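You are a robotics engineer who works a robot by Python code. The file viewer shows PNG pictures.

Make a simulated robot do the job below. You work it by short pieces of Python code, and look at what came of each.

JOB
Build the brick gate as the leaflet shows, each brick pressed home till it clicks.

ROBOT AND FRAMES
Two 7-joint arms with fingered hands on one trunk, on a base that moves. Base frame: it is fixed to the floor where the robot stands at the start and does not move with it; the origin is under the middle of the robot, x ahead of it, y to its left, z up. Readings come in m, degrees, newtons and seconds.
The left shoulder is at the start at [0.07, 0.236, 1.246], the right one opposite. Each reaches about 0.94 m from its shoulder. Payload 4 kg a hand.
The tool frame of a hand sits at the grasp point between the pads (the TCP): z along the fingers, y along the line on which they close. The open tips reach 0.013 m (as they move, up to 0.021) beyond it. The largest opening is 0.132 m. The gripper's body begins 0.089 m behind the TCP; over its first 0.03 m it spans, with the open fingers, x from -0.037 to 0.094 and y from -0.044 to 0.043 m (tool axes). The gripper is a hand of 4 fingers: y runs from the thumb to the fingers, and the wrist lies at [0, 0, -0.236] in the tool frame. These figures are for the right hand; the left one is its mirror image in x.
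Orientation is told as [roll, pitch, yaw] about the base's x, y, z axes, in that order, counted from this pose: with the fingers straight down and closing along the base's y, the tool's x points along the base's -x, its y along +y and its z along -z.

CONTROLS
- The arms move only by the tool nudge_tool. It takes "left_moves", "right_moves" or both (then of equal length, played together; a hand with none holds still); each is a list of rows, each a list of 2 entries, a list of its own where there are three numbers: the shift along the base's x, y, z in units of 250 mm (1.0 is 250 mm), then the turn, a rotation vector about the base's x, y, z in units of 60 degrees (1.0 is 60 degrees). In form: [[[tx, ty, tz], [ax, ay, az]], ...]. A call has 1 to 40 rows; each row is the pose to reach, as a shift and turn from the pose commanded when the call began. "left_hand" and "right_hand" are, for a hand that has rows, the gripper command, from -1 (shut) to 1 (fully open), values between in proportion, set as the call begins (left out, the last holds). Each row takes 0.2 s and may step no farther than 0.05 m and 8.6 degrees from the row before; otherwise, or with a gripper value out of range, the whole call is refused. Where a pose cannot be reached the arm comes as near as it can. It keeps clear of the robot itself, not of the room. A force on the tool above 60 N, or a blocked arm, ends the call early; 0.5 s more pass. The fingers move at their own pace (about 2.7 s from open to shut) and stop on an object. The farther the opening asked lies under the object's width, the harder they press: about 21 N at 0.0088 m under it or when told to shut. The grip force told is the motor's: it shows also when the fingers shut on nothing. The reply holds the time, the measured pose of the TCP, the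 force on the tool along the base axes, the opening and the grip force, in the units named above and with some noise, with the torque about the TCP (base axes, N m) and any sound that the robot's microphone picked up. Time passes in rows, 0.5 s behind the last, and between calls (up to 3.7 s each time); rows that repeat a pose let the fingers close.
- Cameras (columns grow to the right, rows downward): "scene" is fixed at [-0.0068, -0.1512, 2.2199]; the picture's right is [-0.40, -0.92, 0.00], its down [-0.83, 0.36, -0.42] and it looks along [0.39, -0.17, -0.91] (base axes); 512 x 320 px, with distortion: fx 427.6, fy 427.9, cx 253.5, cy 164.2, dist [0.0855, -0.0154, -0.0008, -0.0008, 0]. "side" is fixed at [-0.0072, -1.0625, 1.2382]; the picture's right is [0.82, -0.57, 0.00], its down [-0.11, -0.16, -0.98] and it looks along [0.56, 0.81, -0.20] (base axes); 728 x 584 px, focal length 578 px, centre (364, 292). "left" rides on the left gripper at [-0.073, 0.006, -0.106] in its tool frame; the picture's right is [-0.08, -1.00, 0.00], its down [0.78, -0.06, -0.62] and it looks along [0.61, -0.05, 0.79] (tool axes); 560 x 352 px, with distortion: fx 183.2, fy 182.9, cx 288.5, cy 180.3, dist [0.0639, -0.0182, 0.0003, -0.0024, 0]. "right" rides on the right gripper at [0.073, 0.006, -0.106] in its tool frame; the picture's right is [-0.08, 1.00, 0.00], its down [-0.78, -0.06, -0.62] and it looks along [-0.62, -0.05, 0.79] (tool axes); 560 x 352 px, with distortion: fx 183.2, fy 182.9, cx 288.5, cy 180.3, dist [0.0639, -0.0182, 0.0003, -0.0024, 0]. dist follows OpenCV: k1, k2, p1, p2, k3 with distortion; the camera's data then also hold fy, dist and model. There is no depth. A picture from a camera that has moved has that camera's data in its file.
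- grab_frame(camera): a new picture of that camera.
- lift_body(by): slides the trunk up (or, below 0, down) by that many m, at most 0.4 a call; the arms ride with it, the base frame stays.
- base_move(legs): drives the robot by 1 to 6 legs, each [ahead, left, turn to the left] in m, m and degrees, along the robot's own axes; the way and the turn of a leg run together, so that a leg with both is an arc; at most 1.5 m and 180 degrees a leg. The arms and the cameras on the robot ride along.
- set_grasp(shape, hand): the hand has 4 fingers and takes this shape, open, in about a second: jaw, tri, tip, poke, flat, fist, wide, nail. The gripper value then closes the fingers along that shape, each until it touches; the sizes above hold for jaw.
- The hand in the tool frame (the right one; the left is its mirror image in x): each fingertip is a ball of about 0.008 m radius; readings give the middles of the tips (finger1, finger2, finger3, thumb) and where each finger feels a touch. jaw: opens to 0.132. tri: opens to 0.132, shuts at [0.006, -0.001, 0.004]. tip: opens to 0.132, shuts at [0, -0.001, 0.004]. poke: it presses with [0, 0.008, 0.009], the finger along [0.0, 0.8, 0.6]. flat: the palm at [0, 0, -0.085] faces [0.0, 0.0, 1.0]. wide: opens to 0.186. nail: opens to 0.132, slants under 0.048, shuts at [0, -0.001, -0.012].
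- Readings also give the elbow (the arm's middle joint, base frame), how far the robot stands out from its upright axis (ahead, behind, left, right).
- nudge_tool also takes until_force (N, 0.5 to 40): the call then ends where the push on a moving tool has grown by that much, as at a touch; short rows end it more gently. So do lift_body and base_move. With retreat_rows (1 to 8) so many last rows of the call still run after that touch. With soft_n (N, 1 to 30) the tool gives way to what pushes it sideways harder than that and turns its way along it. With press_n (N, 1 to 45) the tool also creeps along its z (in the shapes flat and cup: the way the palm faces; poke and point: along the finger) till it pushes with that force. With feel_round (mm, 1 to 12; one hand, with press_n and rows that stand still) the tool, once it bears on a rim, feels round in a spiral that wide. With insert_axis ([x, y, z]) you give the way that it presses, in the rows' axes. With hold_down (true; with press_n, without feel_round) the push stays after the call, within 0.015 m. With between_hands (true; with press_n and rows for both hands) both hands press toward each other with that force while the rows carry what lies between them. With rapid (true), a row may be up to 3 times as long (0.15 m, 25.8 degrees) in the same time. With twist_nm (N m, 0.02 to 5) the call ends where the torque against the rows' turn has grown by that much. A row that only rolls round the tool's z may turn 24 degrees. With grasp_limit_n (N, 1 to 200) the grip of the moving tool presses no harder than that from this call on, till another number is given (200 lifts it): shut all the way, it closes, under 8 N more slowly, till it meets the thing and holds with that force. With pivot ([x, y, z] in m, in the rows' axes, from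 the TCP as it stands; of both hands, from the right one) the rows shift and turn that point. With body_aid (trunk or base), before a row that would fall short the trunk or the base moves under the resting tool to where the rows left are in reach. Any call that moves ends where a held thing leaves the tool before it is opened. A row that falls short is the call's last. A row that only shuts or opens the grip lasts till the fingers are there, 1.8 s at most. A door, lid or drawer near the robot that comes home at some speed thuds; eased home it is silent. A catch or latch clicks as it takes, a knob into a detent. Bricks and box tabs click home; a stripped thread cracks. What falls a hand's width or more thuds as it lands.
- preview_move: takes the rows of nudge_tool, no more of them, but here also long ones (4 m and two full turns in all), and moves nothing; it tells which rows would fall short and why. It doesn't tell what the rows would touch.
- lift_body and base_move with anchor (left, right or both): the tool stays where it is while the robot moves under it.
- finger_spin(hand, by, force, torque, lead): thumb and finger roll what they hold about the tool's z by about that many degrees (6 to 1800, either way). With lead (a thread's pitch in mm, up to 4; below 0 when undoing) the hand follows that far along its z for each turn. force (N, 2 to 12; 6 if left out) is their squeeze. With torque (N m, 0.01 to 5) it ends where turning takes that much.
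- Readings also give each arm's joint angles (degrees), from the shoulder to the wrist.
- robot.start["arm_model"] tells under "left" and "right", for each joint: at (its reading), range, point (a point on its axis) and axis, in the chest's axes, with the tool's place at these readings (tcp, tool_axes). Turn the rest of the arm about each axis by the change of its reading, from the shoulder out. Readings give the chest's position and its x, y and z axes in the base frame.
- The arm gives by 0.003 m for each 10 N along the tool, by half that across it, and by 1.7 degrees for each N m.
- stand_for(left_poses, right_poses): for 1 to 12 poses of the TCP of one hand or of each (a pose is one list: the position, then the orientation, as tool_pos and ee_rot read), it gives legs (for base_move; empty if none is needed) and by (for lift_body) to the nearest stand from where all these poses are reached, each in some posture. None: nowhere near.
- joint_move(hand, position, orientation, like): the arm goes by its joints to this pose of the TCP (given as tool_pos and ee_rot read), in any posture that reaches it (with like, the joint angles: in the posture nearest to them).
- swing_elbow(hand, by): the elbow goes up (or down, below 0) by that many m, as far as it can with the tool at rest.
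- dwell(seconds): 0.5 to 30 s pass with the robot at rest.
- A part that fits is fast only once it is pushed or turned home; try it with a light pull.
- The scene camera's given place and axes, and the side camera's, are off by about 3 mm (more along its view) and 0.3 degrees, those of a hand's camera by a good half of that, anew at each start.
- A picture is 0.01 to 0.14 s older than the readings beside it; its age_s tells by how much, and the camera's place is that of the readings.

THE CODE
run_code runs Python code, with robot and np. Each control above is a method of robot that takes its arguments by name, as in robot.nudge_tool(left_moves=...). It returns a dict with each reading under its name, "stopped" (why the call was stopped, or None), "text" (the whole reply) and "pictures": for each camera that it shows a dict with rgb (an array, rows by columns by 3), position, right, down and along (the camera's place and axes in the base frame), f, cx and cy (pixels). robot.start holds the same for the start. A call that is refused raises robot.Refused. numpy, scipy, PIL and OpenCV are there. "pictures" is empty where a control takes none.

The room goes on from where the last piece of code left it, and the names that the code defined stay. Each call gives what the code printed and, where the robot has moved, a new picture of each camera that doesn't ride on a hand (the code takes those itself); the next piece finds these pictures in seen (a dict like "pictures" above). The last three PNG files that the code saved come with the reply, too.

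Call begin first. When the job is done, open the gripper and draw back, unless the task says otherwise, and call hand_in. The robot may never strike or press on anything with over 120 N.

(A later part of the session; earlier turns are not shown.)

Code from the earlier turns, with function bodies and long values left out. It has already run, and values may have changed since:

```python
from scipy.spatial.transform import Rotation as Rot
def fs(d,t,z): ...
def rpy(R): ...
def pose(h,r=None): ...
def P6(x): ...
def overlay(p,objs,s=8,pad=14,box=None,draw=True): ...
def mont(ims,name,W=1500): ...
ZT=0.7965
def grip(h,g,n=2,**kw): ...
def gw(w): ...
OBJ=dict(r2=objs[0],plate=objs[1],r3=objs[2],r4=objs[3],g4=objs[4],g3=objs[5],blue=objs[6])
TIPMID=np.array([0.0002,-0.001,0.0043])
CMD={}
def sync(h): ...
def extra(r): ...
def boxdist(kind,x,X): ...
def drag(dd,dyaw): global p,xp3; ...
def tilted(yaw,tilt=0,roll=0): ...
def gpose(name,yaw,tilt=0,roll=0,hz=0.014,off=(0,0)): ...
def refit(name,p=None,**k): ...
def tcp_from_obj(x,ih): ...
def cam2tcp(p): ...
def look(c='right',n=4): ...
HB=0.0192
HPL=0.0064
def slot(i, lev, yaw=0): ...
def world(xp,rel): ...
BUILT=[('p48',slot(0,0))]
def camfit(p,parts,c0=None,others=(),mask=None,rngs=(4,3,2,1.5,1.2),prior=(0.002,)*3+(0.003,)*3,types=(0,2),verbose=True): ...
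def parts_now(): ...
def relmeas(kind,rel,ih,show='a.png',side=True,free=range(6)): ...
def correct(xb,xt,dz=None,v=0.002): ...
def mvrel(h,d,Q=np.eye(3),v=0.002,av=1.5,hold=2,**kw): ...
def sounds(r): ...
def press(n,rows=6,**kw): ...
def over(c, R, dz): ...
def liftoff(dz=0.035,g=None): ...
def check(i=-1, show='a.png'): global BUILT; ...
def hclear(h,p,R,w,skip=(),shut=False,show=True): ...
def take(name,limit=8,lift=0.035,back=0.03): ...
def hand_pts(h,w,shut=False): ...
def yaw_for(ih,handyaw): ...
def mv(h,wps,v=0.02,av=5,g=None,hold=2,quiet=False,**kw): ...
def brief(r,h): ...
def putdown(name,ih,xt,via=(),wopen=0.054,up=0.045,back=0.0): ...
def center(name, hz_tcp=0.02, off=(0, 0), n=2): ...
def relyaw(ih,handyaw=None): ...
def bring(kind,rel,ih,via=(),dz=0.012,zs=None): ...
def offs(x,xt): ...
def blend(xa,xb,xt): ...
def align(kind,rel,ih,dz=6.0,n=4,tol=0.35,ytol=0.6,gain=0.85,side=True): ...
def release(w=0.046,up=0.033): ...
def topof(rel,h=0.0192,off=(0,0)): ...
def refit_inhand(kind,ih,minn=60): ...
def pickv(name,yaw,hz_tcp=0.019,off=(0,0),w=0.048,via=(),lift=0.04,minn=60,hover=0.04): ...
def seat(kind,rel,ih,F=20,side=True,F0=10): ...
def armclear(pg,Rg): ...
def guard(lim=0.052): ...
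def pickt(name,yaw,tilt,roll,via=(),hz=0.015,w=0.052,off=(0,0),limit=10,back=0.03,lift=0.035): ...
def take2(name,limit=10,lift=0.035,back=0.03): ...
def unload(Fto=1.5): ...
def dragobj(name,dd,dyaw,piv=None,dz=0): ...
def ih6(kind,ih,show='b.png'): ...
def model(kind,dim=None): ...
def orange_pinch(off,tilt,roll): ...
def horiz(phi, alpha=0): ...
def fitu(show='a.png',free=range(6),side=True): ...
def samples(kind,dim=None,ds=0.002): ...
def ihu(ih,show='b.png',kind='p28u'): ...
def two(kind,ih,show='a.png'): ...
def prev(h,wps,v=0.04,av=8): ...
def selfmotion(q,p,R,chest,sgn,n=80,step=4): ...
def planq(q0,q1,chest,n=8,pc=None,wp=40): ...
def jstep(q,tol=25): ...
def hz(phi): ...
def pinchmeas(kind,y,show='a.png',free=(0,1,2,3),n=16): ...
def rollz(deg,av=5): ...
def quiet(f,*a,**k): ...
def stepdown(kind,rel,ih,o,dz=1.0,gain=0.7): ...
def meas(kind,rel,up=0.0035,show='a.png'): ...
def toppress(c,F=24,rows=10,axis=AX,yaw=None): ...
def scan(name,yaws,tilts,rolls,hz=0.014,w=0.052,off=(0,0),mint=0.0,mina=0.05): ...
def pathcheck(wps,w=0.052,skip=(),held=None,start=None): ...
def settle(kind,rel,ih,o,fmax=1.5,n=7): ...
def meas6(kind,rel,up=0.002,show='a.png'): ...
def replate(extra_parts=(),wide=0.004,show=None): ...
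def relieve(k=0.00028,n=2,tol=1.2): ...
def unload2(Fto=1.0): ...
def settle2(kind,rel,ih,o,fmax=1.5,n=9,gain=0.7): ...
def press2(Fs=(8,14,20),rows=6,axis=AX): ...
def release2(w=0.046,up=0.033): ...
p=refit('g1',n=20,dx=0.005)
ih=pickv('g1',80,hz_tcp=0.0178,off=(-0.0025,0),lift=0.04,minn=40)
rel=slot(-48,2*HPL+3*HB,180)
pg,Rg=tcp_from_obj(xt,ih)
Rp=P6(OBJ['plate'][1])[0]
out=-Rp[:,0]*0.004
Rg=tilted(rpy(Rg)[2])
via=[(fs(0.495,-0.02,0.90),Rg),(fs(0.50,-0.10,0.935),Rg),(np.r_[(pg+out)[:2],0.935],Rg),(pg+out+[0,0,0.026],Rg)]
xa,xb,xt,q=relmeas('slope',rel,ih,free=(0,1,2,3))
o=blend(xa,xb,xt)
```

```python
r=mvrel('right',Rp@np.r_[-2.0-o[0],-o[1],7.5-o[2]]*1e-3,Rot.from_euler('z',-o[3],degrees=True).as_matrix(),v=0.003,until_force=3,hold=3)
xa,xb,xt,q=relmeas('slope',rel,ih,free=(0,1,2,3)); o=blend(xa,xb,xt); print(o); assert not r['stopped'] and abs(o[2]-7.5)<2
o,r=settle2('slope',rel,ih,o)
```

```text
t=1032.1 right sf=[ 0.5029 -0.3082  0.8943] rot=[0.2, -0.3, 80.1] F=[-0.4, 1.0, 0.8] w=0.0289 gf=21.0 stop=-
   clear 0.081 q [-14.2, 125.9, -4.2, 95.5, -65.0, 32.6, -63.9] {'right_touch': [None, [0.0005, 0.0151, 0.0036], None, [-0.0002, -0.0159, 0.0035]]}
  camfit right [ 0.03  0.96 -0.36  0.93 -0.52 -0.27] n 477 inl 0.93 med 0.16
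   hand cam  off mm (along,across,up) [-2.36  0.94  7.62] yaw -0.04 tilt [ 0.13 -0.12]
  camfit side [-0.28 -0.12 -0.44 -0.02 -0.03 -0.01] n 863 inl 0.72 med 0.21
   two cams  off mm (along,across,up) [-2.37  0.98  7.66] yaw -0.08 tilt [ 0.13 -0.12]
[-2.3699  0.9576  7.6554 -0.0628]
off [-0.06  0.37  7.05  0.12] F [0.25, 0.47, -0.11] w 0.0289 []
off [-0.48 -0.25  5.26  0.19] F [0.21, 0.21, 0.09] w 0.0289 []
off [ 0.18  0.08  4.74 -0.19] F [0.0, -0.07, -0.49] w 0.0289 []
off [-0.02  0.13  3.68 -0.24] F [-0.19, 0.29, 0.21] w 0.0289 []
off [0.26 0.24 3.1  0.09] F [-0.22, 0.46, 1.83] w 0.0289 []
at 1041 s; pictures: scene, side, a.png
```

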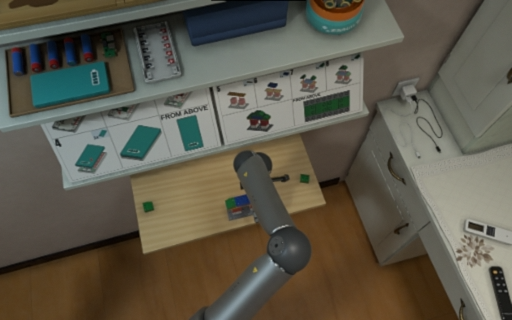

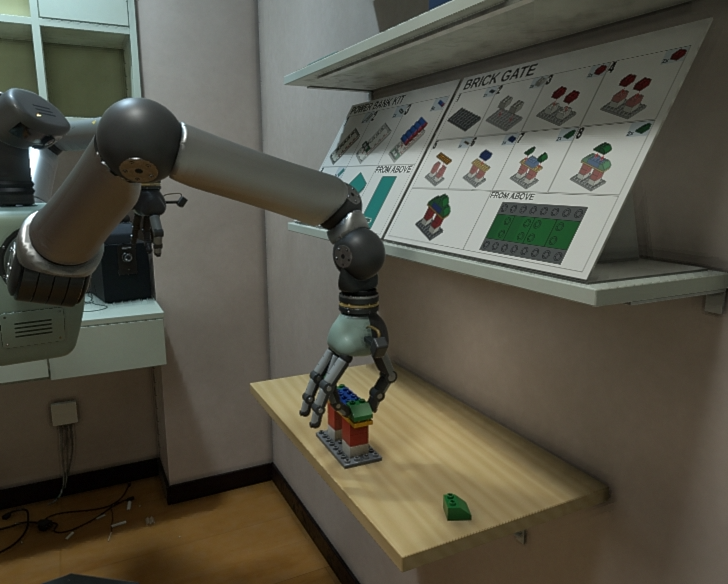

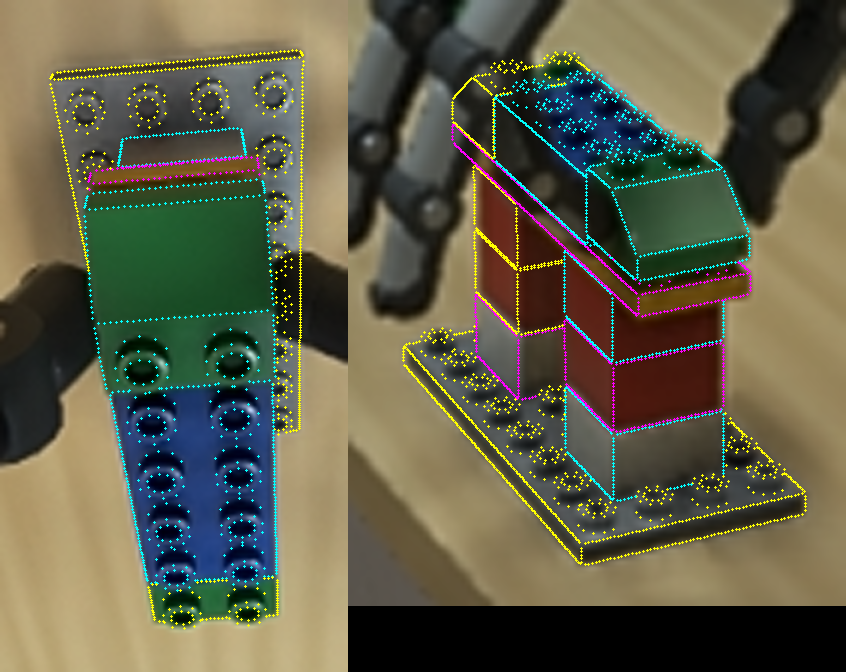

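```python
h=press2(); print(h)
_=relmeas('slope',rel,ih,free=(0,1,2,3))
```

```text
t=1042.4 right sf=[ 0.5039 -0.306   0.8886] rot=[0.1, 0.0, 80.3] F=[-2.0, 0.2, 7.0] w=0.0289 gf=21.4 stop=-
    [-0.76, 0.14, 5.86] [-0.02, 0.02, -0.01] {'right_touch': [None, [0.0004, 0.0163, 0.0042], None, [-0.0001, -0.0164, 0.0032]]} SOUND []
   F [-1.35  0.15  6.71]
t=1044.3 right sf=[ 0.5052 -0.306   0.8842] rot=[0.1, 0.0, 80.3] F=[-1.2, 1.1, 11.5] w=0.0289 gf=20.7 stop=-
    [-1.4, 0.47, 10.04] [0.03, 0.04, 0.02] {'right_touch': [None, [-0.0004, 0.0154, 0.0038], None, [-0.0005, -0.0169, 0.003]], 'heard': 'click'} SOUND ['heard: click']
   F [-1.61  1.07 12.08]
['heard: click']
  camfit right [ 1.14  0.9   0.25  0.28  2.88 -5.5 ] n 485 inl 0.9 med 0.14
   hand cam  off mm (along,across,up) [ 1.14 -0.15 -1.58] yaw -0.22 tilt [-0.07  0.03]
  camfit side [-0.84  0.01 -0.21 -0.05 -0.08 -0.03] n 855 inl 0.75 med 0.24
   two cams  off mm (along,across,up) [ 0.57 -0.05 -0.64] yaw -0.14 tilt [-0.07  0.03]
at 1046 s; pictures: scene, side, a.png
```

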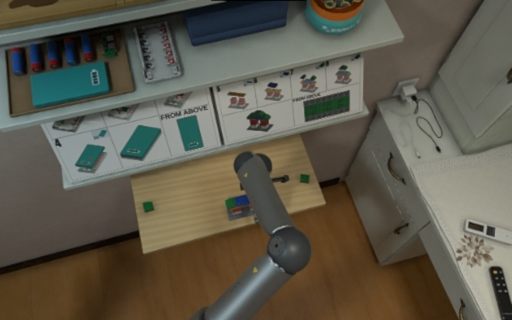

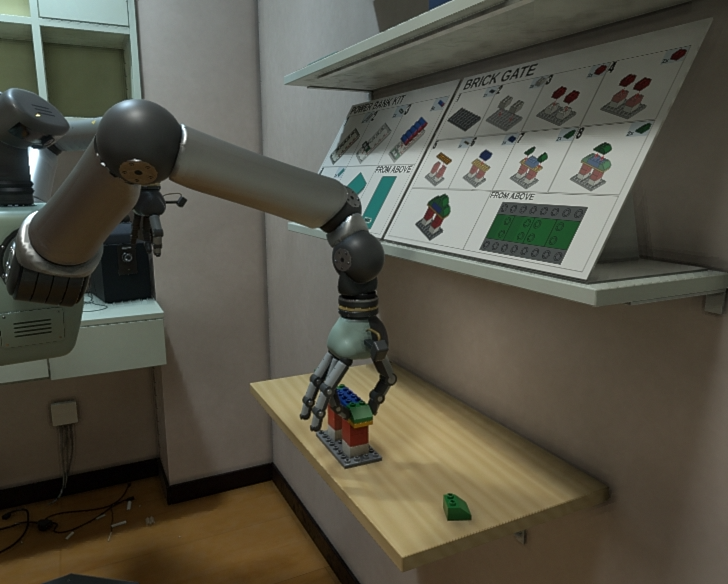

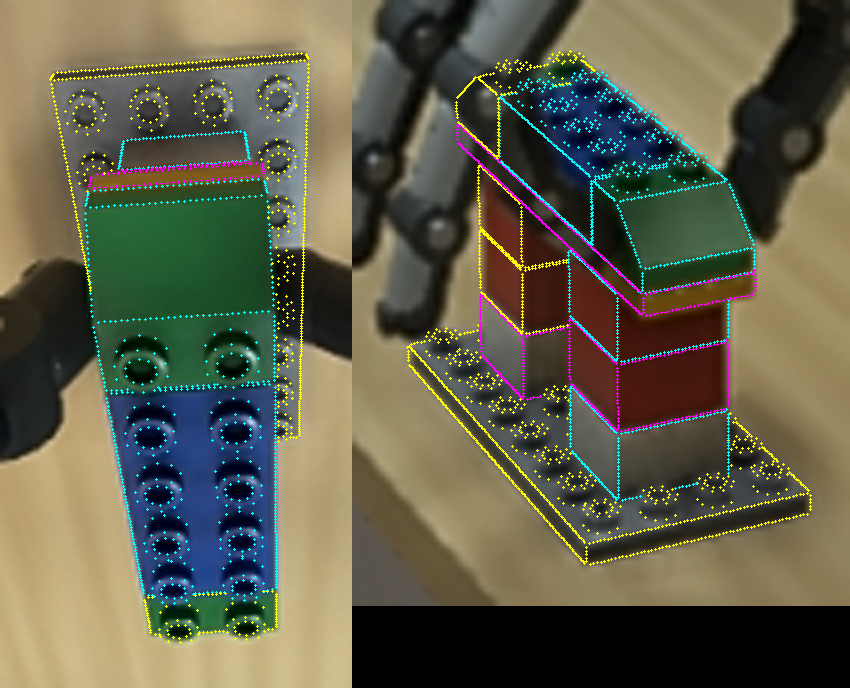

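```python
release2(); BUILT.append(('slope',rel)); replate(show='a.png')
print('g3'); scan('g3',[-32,148],[-30,-25,-20,-15,15,20,25,30],[0,4,8],hz=0.0135,off=(-0.003,0),mint=0.0,mina=0.055)
print('g2'); scan('g2',[-95,85],[-50,-40,-30,-20,20,30,40,50,60],[0,5,10,15,20],hz=0.0135,off=(-0.003,0),mint=-0.002,mina=0.04)
```

```text
F [-1.02 -0.28 14.66]
   F [ 0.48 -1.35  8.65]
   F [ 0.73 -0.18  1.31]
[]
  plate moved [ 0.42 -0.91  0.   -0.54] [ 0.5058 -0.2608  0.7977] 80.0 1341
g3
-32 -30 8 table 1 gate 62 arm 0.163 [  3. 115. -40.  83. -23.  21.  36.]
-32 -25 4 table 1 gate 63 arm 0.139 [ -5. 115. -29.  79. -33.  21.  36.]
-32 -25 8 table 0 gate 64 arm 0.145 [ -5. 115. -33.  78. -28.  27.  36.]
-32 -20 4 table 3 gate 65 arm 0.119 [-15. 116. -22.  74. -37.  28.  35.]
-32 -20 8 table 0 gate 66 arm 0.126 [-15. 116. -25.  72. -31.  33.  36.]
-32 -15 4 table 2 gate 66 arm 0.1 [-25. 118. -16.  67. -39.  35.  35.]
-32 -15 8 table 0 gate 68 arm 0.107 [-25. 118. -20.  66. -32.  41.  38.]
148 15 4 table 2 gate 112 arm 0.087 [ -27.  118.  -10.   70.  -48.   26. -146.]
148 15 8 table 0 gate 105 arm 0.079 [ -29.  119.   -7.   71.  -51.   21. -146.]
148 20 4 table 2 gate 108 arm 0.107 [ -17.  116.  -15.   76.  -45.   18. -145.]
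148 20 8 table 0 gate 100 arm 0.1 [ -20.  116.  -12.   77.  -49.   14. -144.]
148 25 4 table 1 gate 103 arm 0.127 [  -8.  115.  -23.   82.  -41.   12. -144.]
148 25 8 table 0 gate 96 arm 0.12 [ -11.  115.  -19.   83.  -45.    7. -142.]
148 30 8 table 0 gate 92 arm 0.14 [  -3.  114.  -27.   88.  -40.    1. -141.]
g2
-95 30 10 table -1 wall 74 arm 0.05 [-51. 130.  35. 105. -29.  25. 157.]
-95 40 10 table 0 wall 74 arm 0.07 [-49. 129.  24. 103. -11.  30. 160.]
-95 50 15 table -1 wall 76 arm 0.114 [-48. 129.  12. 105.  11.  27. 165.]
-95 60 20 table -2 wall 80 arm 0.152 [-52. 134.   0. 105.  37.  22. 172.]
85 -50 15 table -1 wall 109 arm 0.06 [-66. 143.  18.  74.  27.  69.   2.]
at 1053 s; pictures: scene, side, a.png
```

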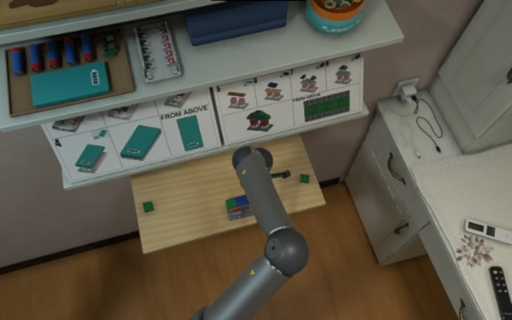

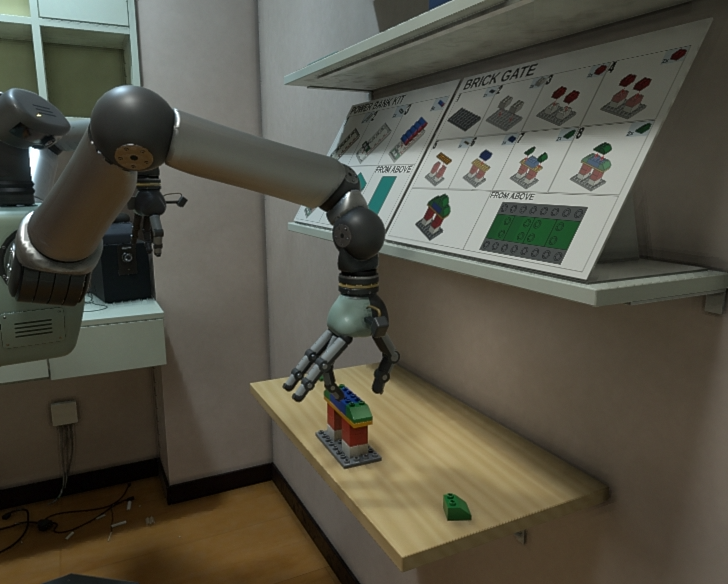

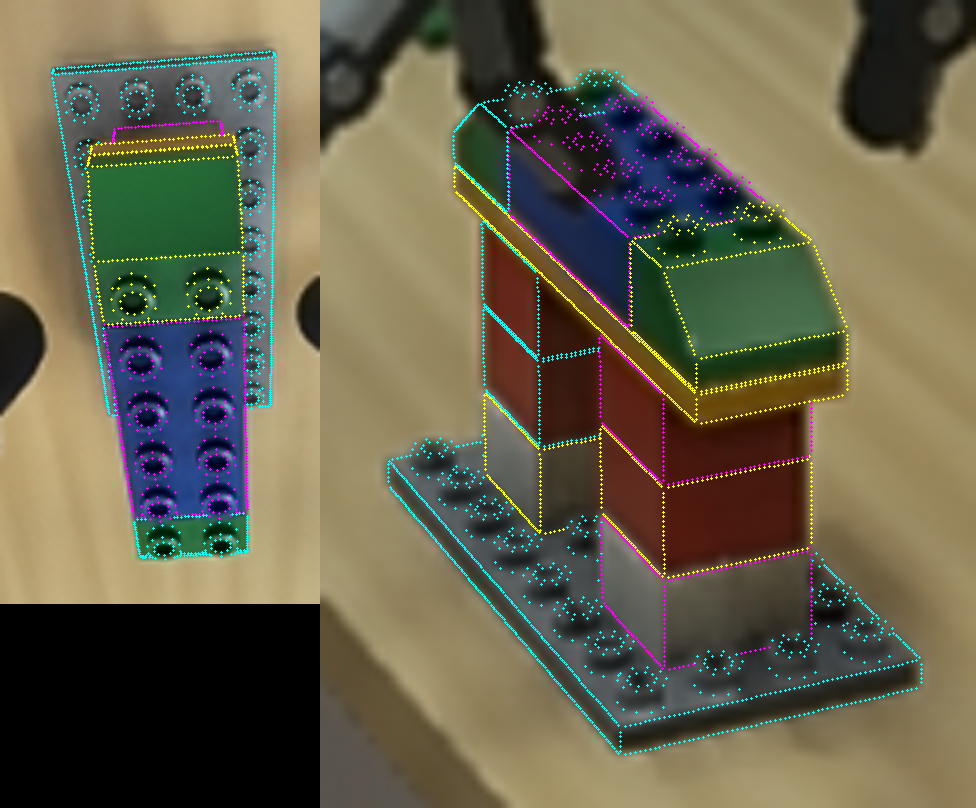

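```python
pg,Rg=gpose('g3',-32,-15,4,hz=0.0135,off=(-0.003,0))
via=[(fs(0.49,-0.38,0.93),tilted(50)),(fs(0.49,-0.47,0.92),tilted(-32)),(fs(0.52,-0.49,0.88),Rg),(pg+[0,0,0.03],Rg)]
pathcheck(via+[(pg,Rg)],w=0.05,skip=['g3'])
r=mv('right',via[:3],v=0.02,av=6,g=gw(0.05)); guard(0.07)
r=mv('right',via[3:],v=0.008,until_force=6); guard(0.06)
p=refit('g3',n=24,dx=0.005); mont([overlay(p,[OBJ['g3']],s=5,pad=50)],'b.png')
```

```text
to [ 0.49 -0.38  0.93] [('gate', 19), ('plate', 97), ('table', 108)] arm 0.077 ik 0.0 [-13. 125.  -7.  82. -72.  37. -50.]
  to [ 0.49 -0.47  0.92] [('gate', 35), ('table', 109), ('plate', 115)] arm 0.077 ik 0.0 [-29. 121.   2.  55. -81.  39.   9.]
  to [ 0.52 -0.49  0.88] [('gate', 45), ('table', 67), ('plate', 94)] arm 0.085 ik 0.0 [ -6. 105.  -2.  66. -73.  18.  13.]
  to [ 0.553 -0.494  0.846] [('table', 33), ('gate', 56), ('plate', 79)] arm 0.096 ik 0.0 [-28. 109.   6.  61. -61.  25.  18.]
  to [ 0.553 -0.494  0.816] [('table', 3), ('plate', 66), ('gate', 66)] arm 0.097 ik 0.0 [-31. 107.   7.  62. -57.  24.  20.]
t=1058.0 right sf=[ 0.521  -0.4895  0.8797] rot=[4.1, -14.7, -32.5] F=[0.8, -0.5, 0.8] w=0.0498 gf=0.0 stop=-
   clear 0.12 q [-3.3, 111.2, -14.5, 70.9, -63.0, 25.3, 20.4] {}
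t=1060.6 right sf=[ 0.5524 -0.4929  0.8459] rot=[4.1, -14.7, -32.5] F=[-0.9, -0.4, -0.2] w=0.0498 gf=0.1 stop=-
   clear 0.097 q [-22.5, 111.8, -4.0, 64.7, -55.4, 28.7, 23.5] {}
slope sf [ 0.5568 -0.4965  0.7977] yaw -31.86 tilt [0. 0.] n 112 inl 0.85 med 0.17
   moved [ 0.5 -0.3  0.   0.5]
at 1061 s; pictures: scene, side, b.png
```

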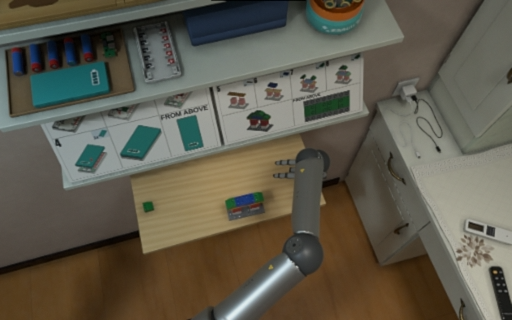

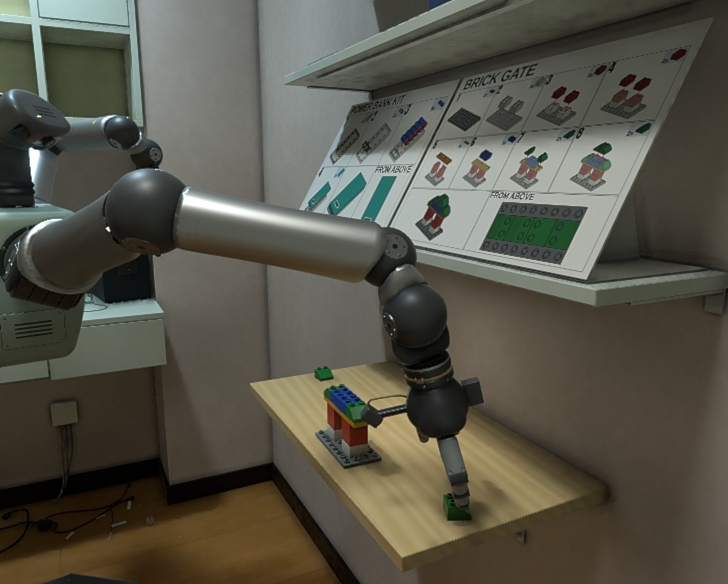

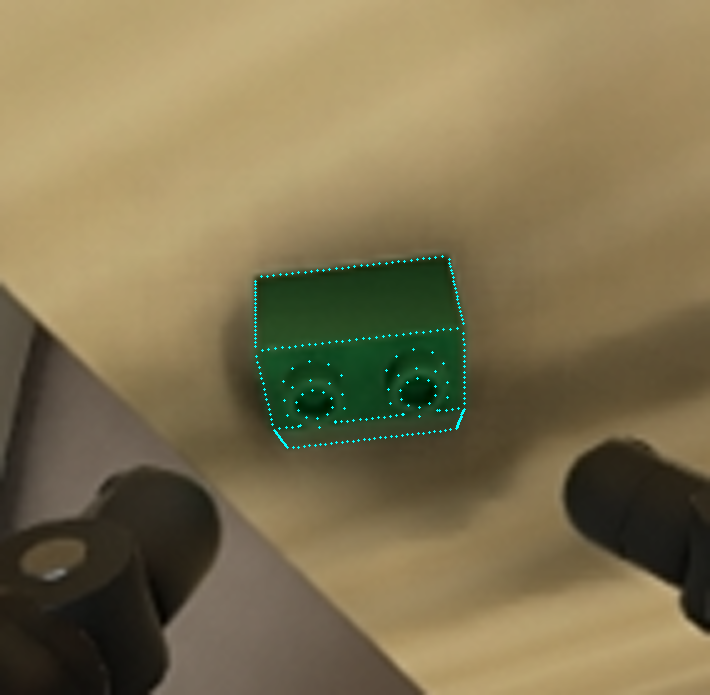

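```python
pg,Rg=gpose('g3',-32,-15,4,hz=0.0135,off=(-0.004,0))
r=mv('right',[(pg+[0,0,0.02],Rg),(pg,Rg)],v=0.004,until_force=4); assert pose('right')[0][2]-pg[2]<0.003
x,i2,pp=pinchmeas('slope',OBJ['g3'][1],free=(0,1,3),show=None)
assert abs(pp[1])<3 and 9<pp[2]<15.5 and -8<pp[0]<-1.5
r=grip('right',-1,n=5,grasp_limit_n=10); brief(r,'right'); print(extra(r))
x,ih,pp=pinchmeas('slope',x,free=(0,1,3),show=None)
r=mvrel('right',[0,0,0.02],v=0.004); ih=ihu(ih,kind='slope')
```

```text
t=1063.8 right sf=[ 0.5521 -0.4941  0.8177] rot=[3.8, -15.1, -31.9] F=[-0.5, -0.2, 2.4] w=0.0491 gf=0.2 stop=stopped in row 12 (right hand): the force on the tool changed by as mu
   clear 0.106 q [-25.2, 109.8, -3.2, 65.2, -52.4, 26.7, 23.9] {'right_touch': [None, None, None, [0.0058, -0.0379, 0.0136]]}
slope sf [ 0.5571 -0.497   0.7977] yaw -31.98 tilt [0. 0.] n 64 inl 0.62 med 0.35
slope sf [ 0.5571 -0.497   0.7977] yaw -32.07 tilt [0. 0.] n 62 inl 0.63 med 0.31
   pinch point [-2.26 -0.57 15.47] tcp read-cam [-1.8  1.8  0.2] tool y in plate [-0.019  0.998  0.065] tool z [ 0.26   0.067 -0.963]
t=1066.2 right sf=[ 0.5523 -0.4939  0.8173] rot=[3.9, -15.1, -32.0] F=[0.8, -0.2, 1.5] w=0.0266 gf=4.1 stop=-
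{'right_touch': [None, [0.0004, 0.0147, 0.0053], None, [0.0025, -0.0191, 0.007]]}
slope sf [ 0.5564 -0.4949  0.7977] yaw -32.21 tilt [0. 0.] n 54 inl 0.65 med 0.3
slope sf [ 0.5563 -0.495   0.7977] yaw -32.5 tilt [0. 0.] n 56 inl 0.62 med 0.3
   pinch point [-1.6  -0.61 14.7 ] tcp read-cam [-1.7  0.2  0.6] tool y in plate [-0.027  0.998  0.064] tool z [ 0.26   0.068 -0.963]
t=1068.5 right sf=[ 0.5527 -0.4946  0.8362] rot=[4.0, -15.1, -31.9] F=[-0.1, -0.5, -0.6] w=0.0284 gf=4.9 stop=-
   clear 0.102 q [-22.4, 110.8, -4.3, 65.3, -54.5, 27.6, 23.2] {'right_touch': [None, [0.0, 0.0146, 0.0053], None, [0.0, -0.016, 0.0042]]}
slope sf [ 0.5541 -0.4946  0.818 ] yaw -32.45 tilt [0.06 1.05] n 66 inl 0.91 med 0.15
   pinch point in plate frame [-0.5 -0.4 13.1]
at 1068 s; pictures: scene, side, b.png
```

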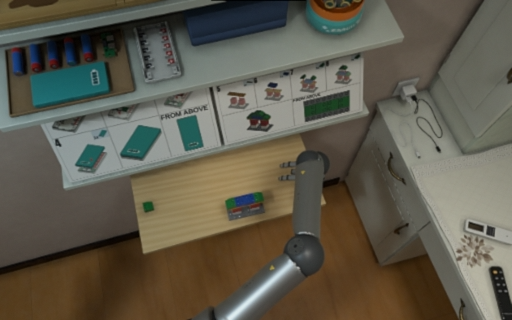

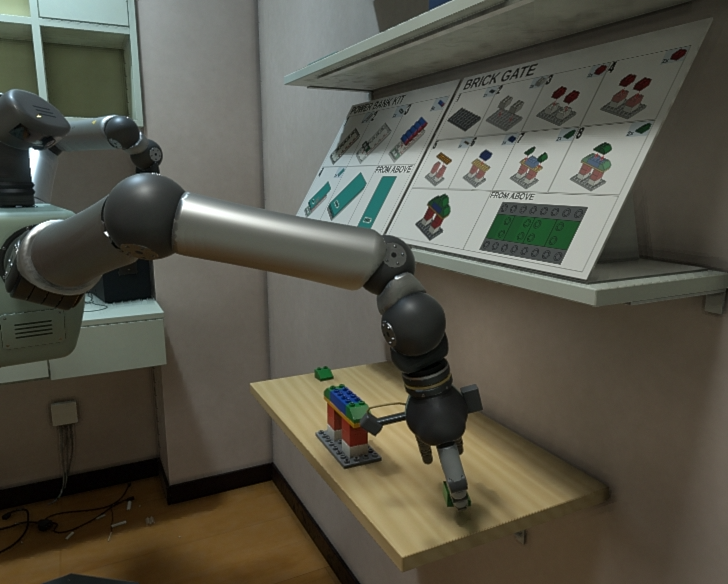

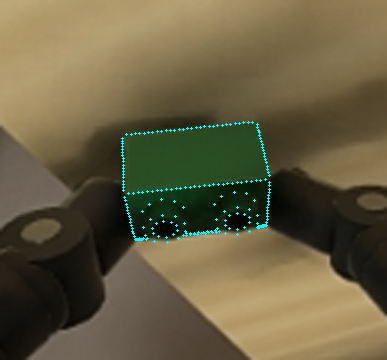

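```python
r=grip('right',-1,n=3,grasp_limit_n=12); brief(r,'right'); ih=ihu(ih,kind='slope',show=None)
xs=np.r_[fs(0.495,-0.465,ZT),25,0,0]; pg,Rg=tcp_from_obj(xs,ih); print(rpy(Rg))
pathcheck([(fs(0.51,-0.475,0.85),Rg),(pg+[0,0,0.035],Rg),(pg,Rg)],w=0.03,skip=['g3'],held=('slope',ih))
putdown('g3',ih,xs,via=[(fs(0.51,-0.475,0.85),Rg)],wopen=0.05,up=0.04)
r=mv('right',[(fs(0.493,-0.465,0.858),tilted(25))],v=0.012,av=5)
p=refit('g3',n=20,dx=0.005); mont([overlay(p,[OBJ['g3']],s=4,pad=50)],'b.png')
```

```text
t=1069.1 right sf=[ 0.5528 -0.4946  0.8362] rot=[4.0, -15.1, -31.9] F=[-0.7, 0.5, -1.0] w=0.0272 gf=5.0 stop=-
slope sf [ 0.554  -0.4937  0.818 ] yaw -30.23 tilt [ 2.59 -0.06] n 61 inl 0.85 med 0.15
   pinch point in plate frame [-0.1 -0.6 13. ]
[  1.6841 -16.4283  23.9078]
  to [ 0.51  -0.475  0.85 ] [('table', 26), ('gate', 43), ('plate', 63)] arm 0.103 ik 0.0 [-17. 116. -22.  66. -43.  49. -27.]
  to [ 0.494 -0.465  0.85 ] [('table', 36), ('gate', 46), ('plate', 68)] arm 0.132 ik 0.0 [ -9. 116. -28.  71. -45.  46. -27.]
  to [ 0.494 -0.465  0.815] [('table', 1), ('plate', 46), ('gate', 46)] arm 0.145 ik 0.0 [-11. 113. -27.  71. -43.  43. -27.]
   hand clearance mm [('table', 1), ('plate', 46), ('gate', 46), ('wall', 257)]
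t=1072.6 right sf=[ 0.4937 -0.4647  0.8506] rot=[1.8, -16.3, 23.6] F=[0.0, 0.5, 0.3] w=0.0272 gf=4.8 stop=-
   clear 0.146 q [-6.7, 115.6, -28.0, 71.8, -47.0, 45.3, -27.8] {'right_touch': [None, [-0.0001, 0.0153, 0.0048], None, [-0.0002, -0.0165, 0.0044]]}
t=1076.2 right sf=[ 0.4946 -0.4657  0.8162] rot=[1.8, -16.3, 24.0] F=[0.4, 0.7, 2.3] w=0.0267 gf=6.5 stop=stopped in row 6 (right hand): the force on the tool changed by as muc
   clear 0.153 q [-9.7, 112.7, -26.8, 71.0, -44.8, 43.3, -28.1] {'right_touch': [None, [-0.0003, 0.0152, 0.0049], None, [0.0005, -0.0169, 0.0034]]}
t=1080.3 right sf=[ 0.4949 -0.4655  0.8552] rot=[1.9, -16.2, 23.9] F=[0.5, -0.5, 0.6] w=0.0486 gf=0.0 stop=-
   clear 0.143 q [-7.3, 116.3, -27.7, 71.3, -47.1, 46.5, -28.2] {}
t=1082.0 right sf=[ 0.4944 -0.4641  0.8593] rot=[-0.1, -0.5, 24.8] F=[-0.1, -1.0, 0.4] w=0.0486 gf=0.0 stop=-
   clear 0.093 q [-25.0, 125.8, -19.9, 71.3, -50.1, 45.3, -24.3] {}
slope sf [ 0.4968 -0.4648  0.7977] yaw 23.9 tilt [0. 0.] n 114 inl 0.95 med 0.16
   moved [ 1.8 -0.1  0.  -1.1]
at 1082 s; pictures: scene, side, b.png
```

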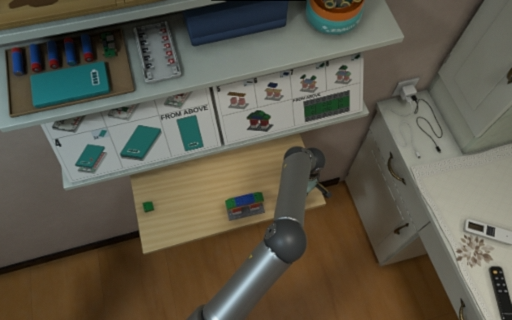

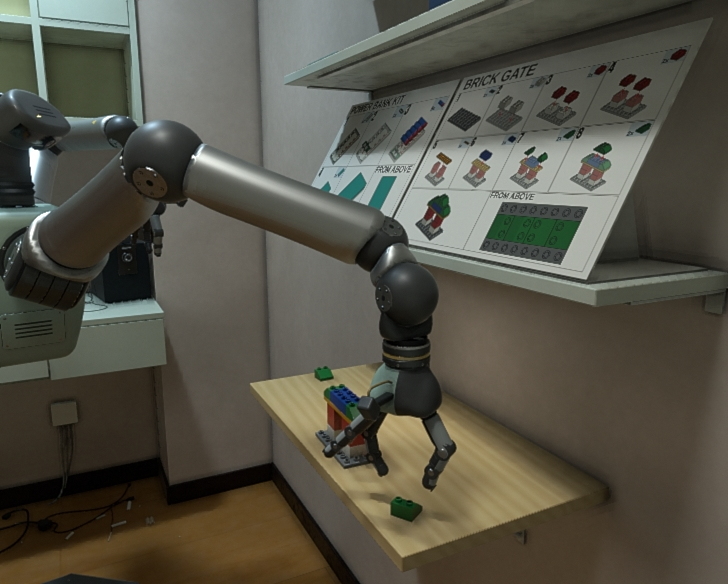

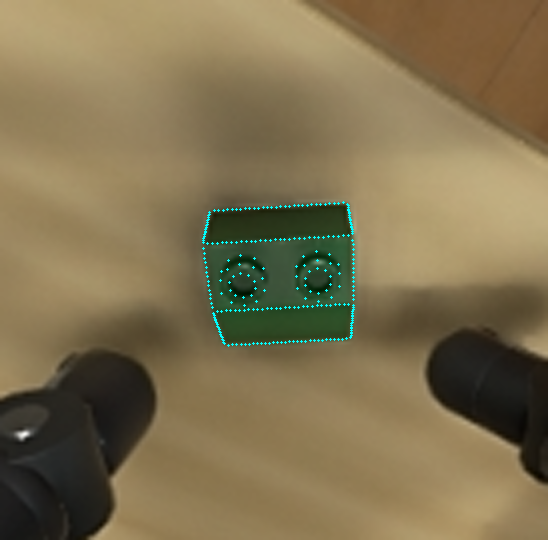

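```python
ih=pickv('g3',24,hz_tcp=0.0178,off=(-0.002,0),lift=0.04,minn=40); del OBJ['g3']
print(relyaw(ih),(ih[0].T@(TIPMID-ih[1])*1e3).round(1))
rel=slot(16,2*HPL+4*HB,0); xt=world(OBJ['plate'][1],rel); pg,Rg=tcp_from_obj(xt,ih); Rp=P6(OBJ['plate'][1])[0]; Rg=tilted(rpy(Rg)[2]); tp,Rt=CMD['right']
via=[(fs(0.49,-0.46,0.90),Rt),(fs(0.495,-0.39,0.94),Rg),(np.r_[pg[:2],0.94],Rg),(pg+[0,0,0.012],Rg)]
pathcheck(via+[(pg,Rg)],w=0.03,held=('slope',ih))
```

```text
hand clearance mm [('table', 5), ('plate', 38), ('gate', 38), ('wall', 232)]
t=1082.7 right sf=[ 0.4946 -0.4662  0.8556] rot=[0.1, -0.5, 24.0] F=[0.1, -0.1, -0.6] w=0.0482 gf=0.0 stop=-
   clear 0.091 q [-26.0, 125.6, -19.3, 70.7, -50.0, 45.4, -23.6] {}
slope sf [ 0.4962 -0.4654  0.7977] yaw 23.56 tilt [0. 0.] n 116 inl 0.95 med 0.15
   moved [-0.7 -0.5  0.  -0.3]
slope sf [ 0.4972 -0.4643  0.7977] yaw 24.03 tilt [0. 0.] n 114 inl 0.85 med 0.19
   moved [1.1 1.  0.  0.5]
   center shift [ 0.7  0.4 -0.1] [-0.1  0.2  0.2]
slope sf [ 0.4972 -0.4643  0.7977] yaw 23.43 tilt [0. 0.] n 105 inl 0.84 med 0.2
   moved [ 0.  -0.   0.  -0.6]
   center shift [ 0.3 -0.1  0.2] [-0.1  0.2 -0.4]
t=1088.2 right sf=[ 0.4948 -0.4645  0.8155] rot=[0.1, -0.2, 23.7] F=[-0.4, -0.4, -0.1] w=0.0268 gf=21.4 stop=-
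    [None, [0.0001, 0.0147, 0.0049], None, [-0.0002, -0.0171, 0.0028]]
slope sf [ 0.4973 -0.4638  0.7977] yaw 24.54 tilt [0. 0.] n 81 inl 0.81 med 0.19
   moved [0.2 0.5 0.  1.1]
  in hand mm [-2.45 -0.32 17.1 ] euler [ 0.03  0.22 -0.75]
slope sf [ 0.4972 -0.4636  0.8362] yaw 24.31 tilt [-0.04  0.01] n 103 inl 0.72 med 0.23
  in hand mm [-2.5  -0.48 17.1 ] euler [ 0.03  0.22 -0.52]
0.0 [-2.8 -0.5 12.8]
  to [ 0.49 -0.46  0.9 ] [('gate', 40), ('table', 50), ('plate', 68)] arm 0.087 ik 0.0 [-23. 129. -21.  71. -53.  49. -25.]
  to [ 0.495 -0.39   0.94 ] [('gate', 46), ('held-gate', 57), ('table', 91)] arm 0.085 ik 0.0 [-17. 141. -27.  86. -40.  52. -63.]
  to [ 0.506 -0.247  0.94 ] [('held-gate', 31), ('gate', 36), ('held-plate', 114)] arm 0.074 ik 0.0 [-13. 145. -13. 104. -43.  44. -45.]
  to [ 0.506 -0.247  0.916] [('held-gate', 8), ('gate', 13), ('held-plate', 91)] arm 0.074 ik 0.0 [-15. 143. -13. 105. -42.  41. -45.]
  to [ 0.506 -0.247  0.904] [('held-gate', 0), ('gate', 3), ('held-plate', 79)] arm 0.074 ik 0.0 [-16. 143. -13. 105. -41.  39. -44.]
at 1090 s; pictures: scene, side, b.png
```

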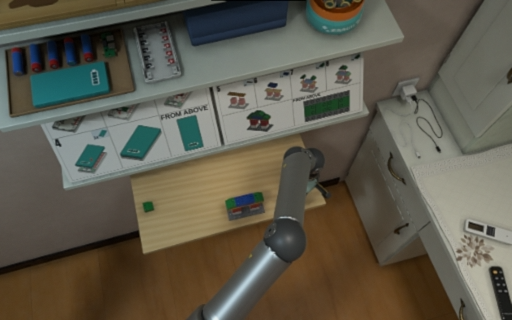

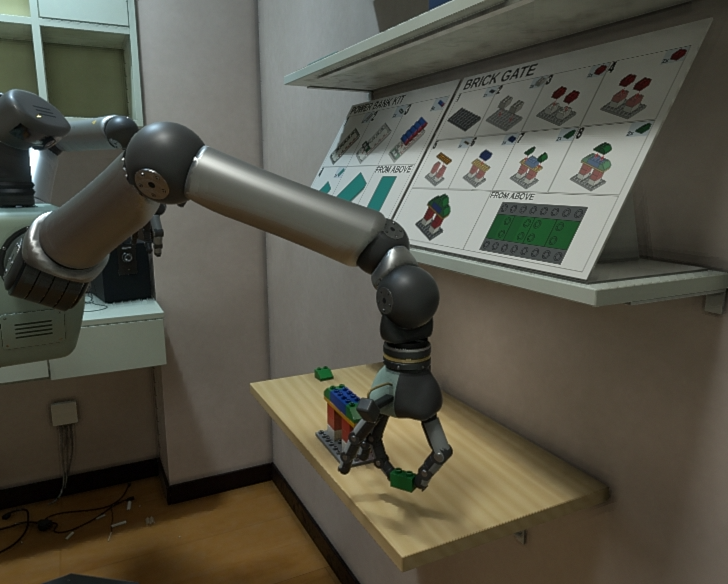

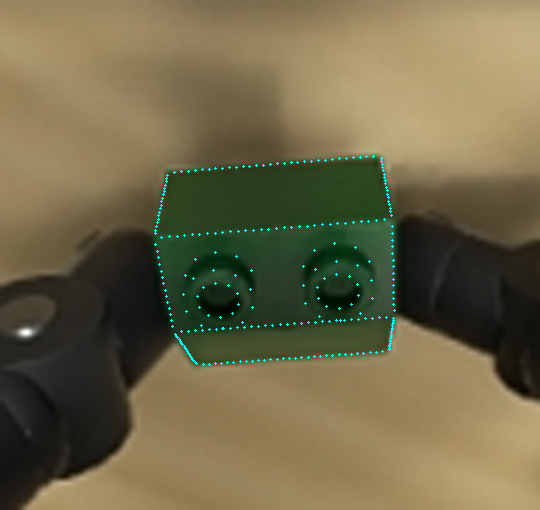

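```python
r=mv('right',via[:3],v=0.015,av=6); guard(0.06); r=mv('right',via[3:],v=0.006,until_force=4)
ih=ihu(ih,kind='slope',show=None); xa,xb,xt,q=relmeas('slope',rel,ih,free=(0,1,2,3)); o=blend(xa,xb,xt); print(o)
```

```text
t=1095.7 right sf=[ 0.5063 -0.2468  0.939 ] rot=[0.0, -0.2, 79.3] F=[0.2, 0.0, -0.5] w=0.0267 gf=20.6 stop=-
   clear 0.077 q [-11.8, 134.1, -1.3, 102.1, -62.5, 38.1, -53.1] {'right_touch': [None, [-0.0007, 0.0145, 0.0055], None, [0.0002, -0.0169, 0.0022]]}
t=1097.5 right sf=[ 0.5058 -0.2467  0.9165] rot=[0.0, -0.2, 79.3] F=[-0.1, 0.5, -0.1] w=0.0267 gf=20.9 stop=-
   clear 0.079 q [-13.2, 132.2, -1.5, 103.3, -61.0, 35.3, -51.9] {'right_touch': [None, [0.0001, 0.0157, 0.0052], None, [-0.0005, -0.0173, 0.0027]]}
slope sf [ 0.5072 -0.2453  0.8989] yaw 79.18 tilt [-0.33 -0.83] n 111 inl 0.88 med 0.15
   pinch point in plate frame [-1.9 -0.5 11.3]
  camfit right [ 0.45  0.38 -0.81 -1.08 -1.9  -1.75] n 389 inl 0.85 med 0.2
   hand cam  off mm (along,across,up) [-0.57 -0.72 12.54] yaw -0.78 tilt [-1.03  0.14]
  camfit side [ 0.4   0.13 -0.21 -0.02 -0.01 -0.02] n 996 inl 0.75 med 0.22
   two cams  off mm (along,across,up) [-0.43 -0.74 12.27] yaw -0.75 tilt [-1.03  0.14]
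[-0.4676 -0.7306 12.2651 -0.7653]
at 1098 s; pictures: scene, side, a.png
```

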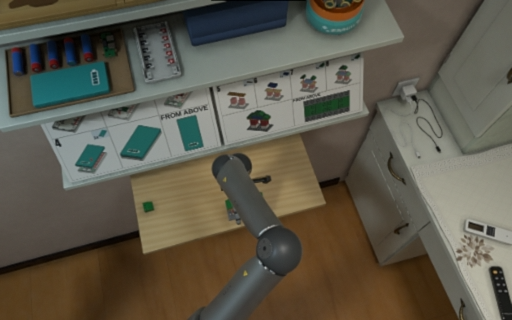

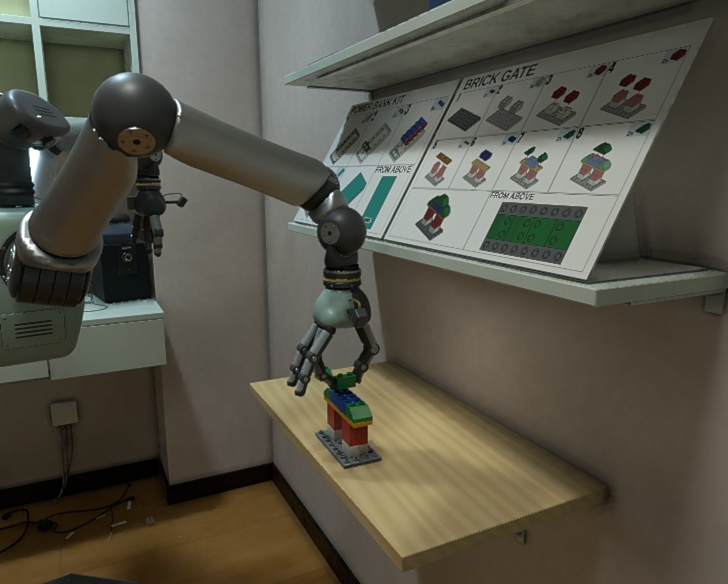

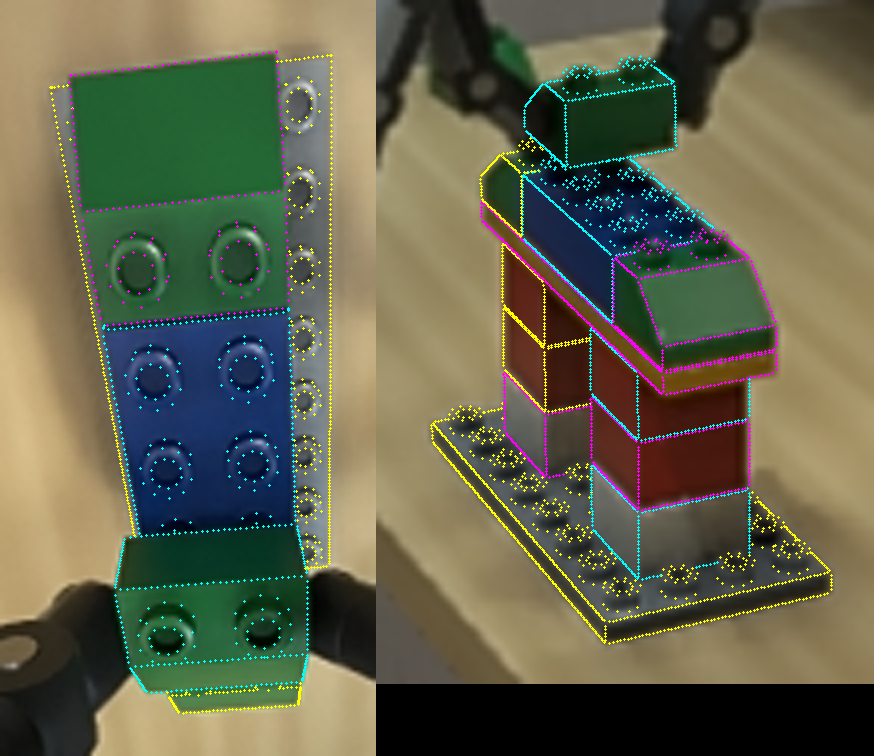

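```python
r=mvrel('right',Rp@np.r_[-o[0],-o[1],7-o[2]]*1e-3,Rot.from_euler('z',-o[3],degrees=True).as_matrix(),v=0.002,hold=3,quiet=True)
xa,xb,xt,q=relmeas('slope',rel,ih,free=(0,1,2,3)); o=blend(xa,xb,xt); print(o)
o,r=settle2('slope',rel,ih,o)
```

```text
camfit right [ 0.65  1.63  0.89 -2.07 -1.28 -1.63] n 389 inl 0.87 med 0.17
   hand cam  off mm (along,across,up) [ 0.34 -0.38  7.89] yaw 0.13 tilt [-0.85  0.03]
  camfit side [ 0.39  0.16 -0.14 -0.02 -0.01 -0.03] n 984 inl 0.75 med 0.22
   two cams  off mm (along,across,up) [ 0.58 -0.42  7.46] yaw 0.06 tilt [-0.85  0.03]
[ 0.5235 -0.3998  7.4636  0.094 ]
off [-0.3   0.62  6.35  0.14] F [-0.04, 0.5, -0.13] w 0.0267 []
off [ 0.09 -0.08  5.24  0.16] F [-0.34, 0.02, 0.13] w 0.0267 []
off [-0.08 -0.24  4.11  0.32] F [-0.04, -0.45, -0.29] w 0.0267 []
off [-0.22 -0.03  3.45 -0.05] F [0.09, 0.17, 0.56] w 0.0267 []
off [-0.04 -0.11  2.84 -0.01] F [-0.31, -0.09, 2.07] w 0.0268 []
at 1108 s; pictures: scene, side, a.png
```

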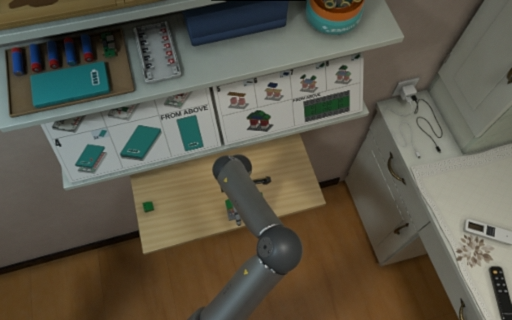

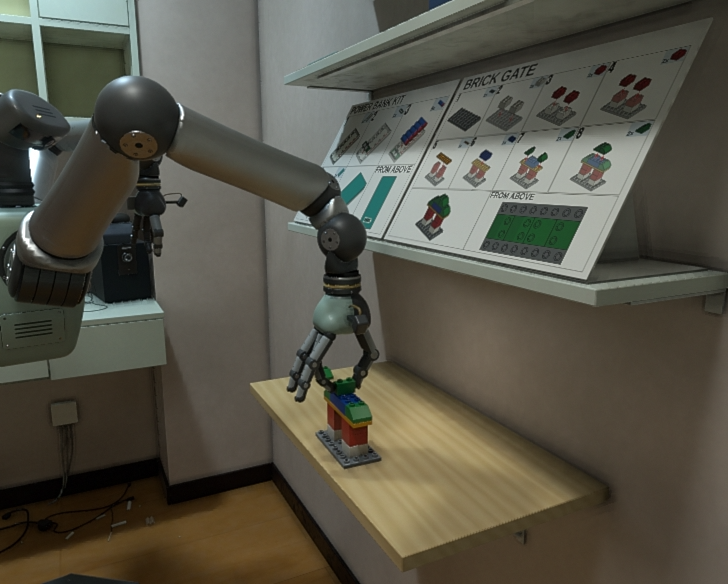

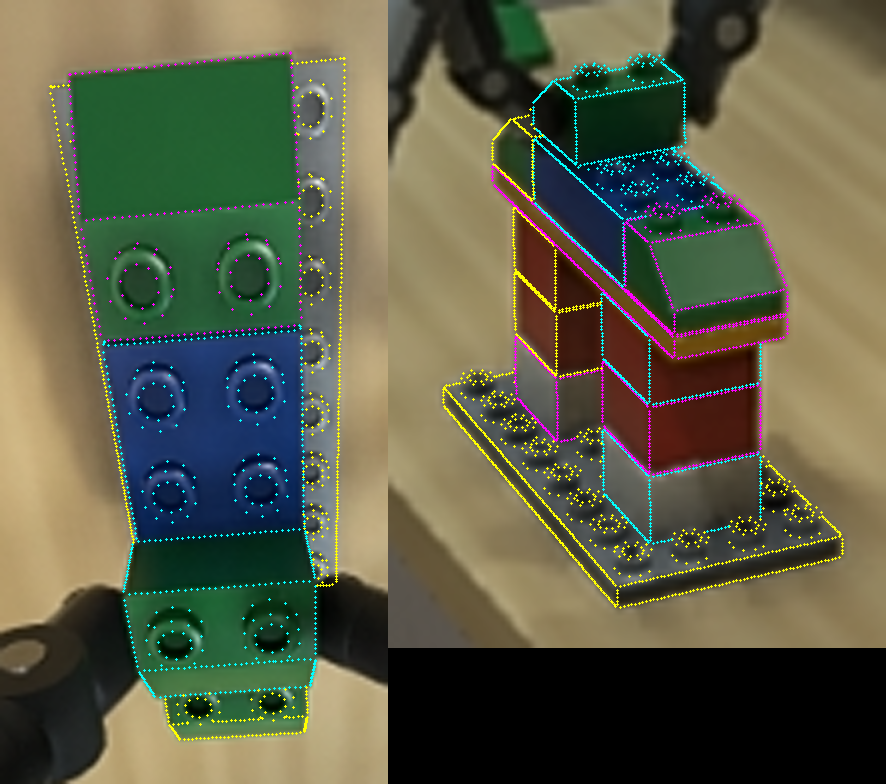

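```python
h=press2(); print(h)
_=relmeas('slope',rel,ih,free=(0,1,2,3))
```

```text
t=1109.1 right sf=[ 0.5046 -0.2464  0.906 ] rot=[0.1, -0.1, 79.8] F=[-1.0, -0.1, 7.7] w=0.0269 gf=21.3 stop=-
    [-0.86, -0.35, 6.21] [-0.02, 0.0, 0.01] {'right_touch': [None, [-0.0001, 0.0149, 0.0056], None, [-0.0007, -0.016, 0.0036]]} SOUND []
   F [-1.26 -0.86  6.88]
t=1111.7 right sf=[ 0.5056 -0.2465  0.9033] rot=[-0.2, -0.1, 79.8] F=[0.1, 0.9, 13.4] w=0.0277 gf=20.6 stop=-
    [-0.37, -0.24, 10.39] [0.0, 0.08, 0.0] {'right_touch': [None, [-0.0005, 0.0154, 0.0041], None, [-0.0002, -0.0155, 0.003]], 'heard': 'click'} SOUND ['heard: click']
   F [-0.41  0.38 12.56]
['heard: click']
  camfit right [-0.8   0.4  -0.39 -0.52  0.42 -3.67] n 420 inl 0.8 med 0.21
   hand cam  off mm (along,across,up) [ 0.42 -0.32 -1.1 ] yaw -0.08 tilt [-1.09  0.3 ]
  camfit side [ 0.6   0.16 -0.08 -0.04 -0.05 -0.04] n 994 inl 0.74 med 0.22
   two cams  off mm (along,across,up) [-0.09 -0.23 -0.3 ] yaw 0.03 tilt [-1.09  0.3 ]
at 1112 s; pictures: scene, side, a.png
```

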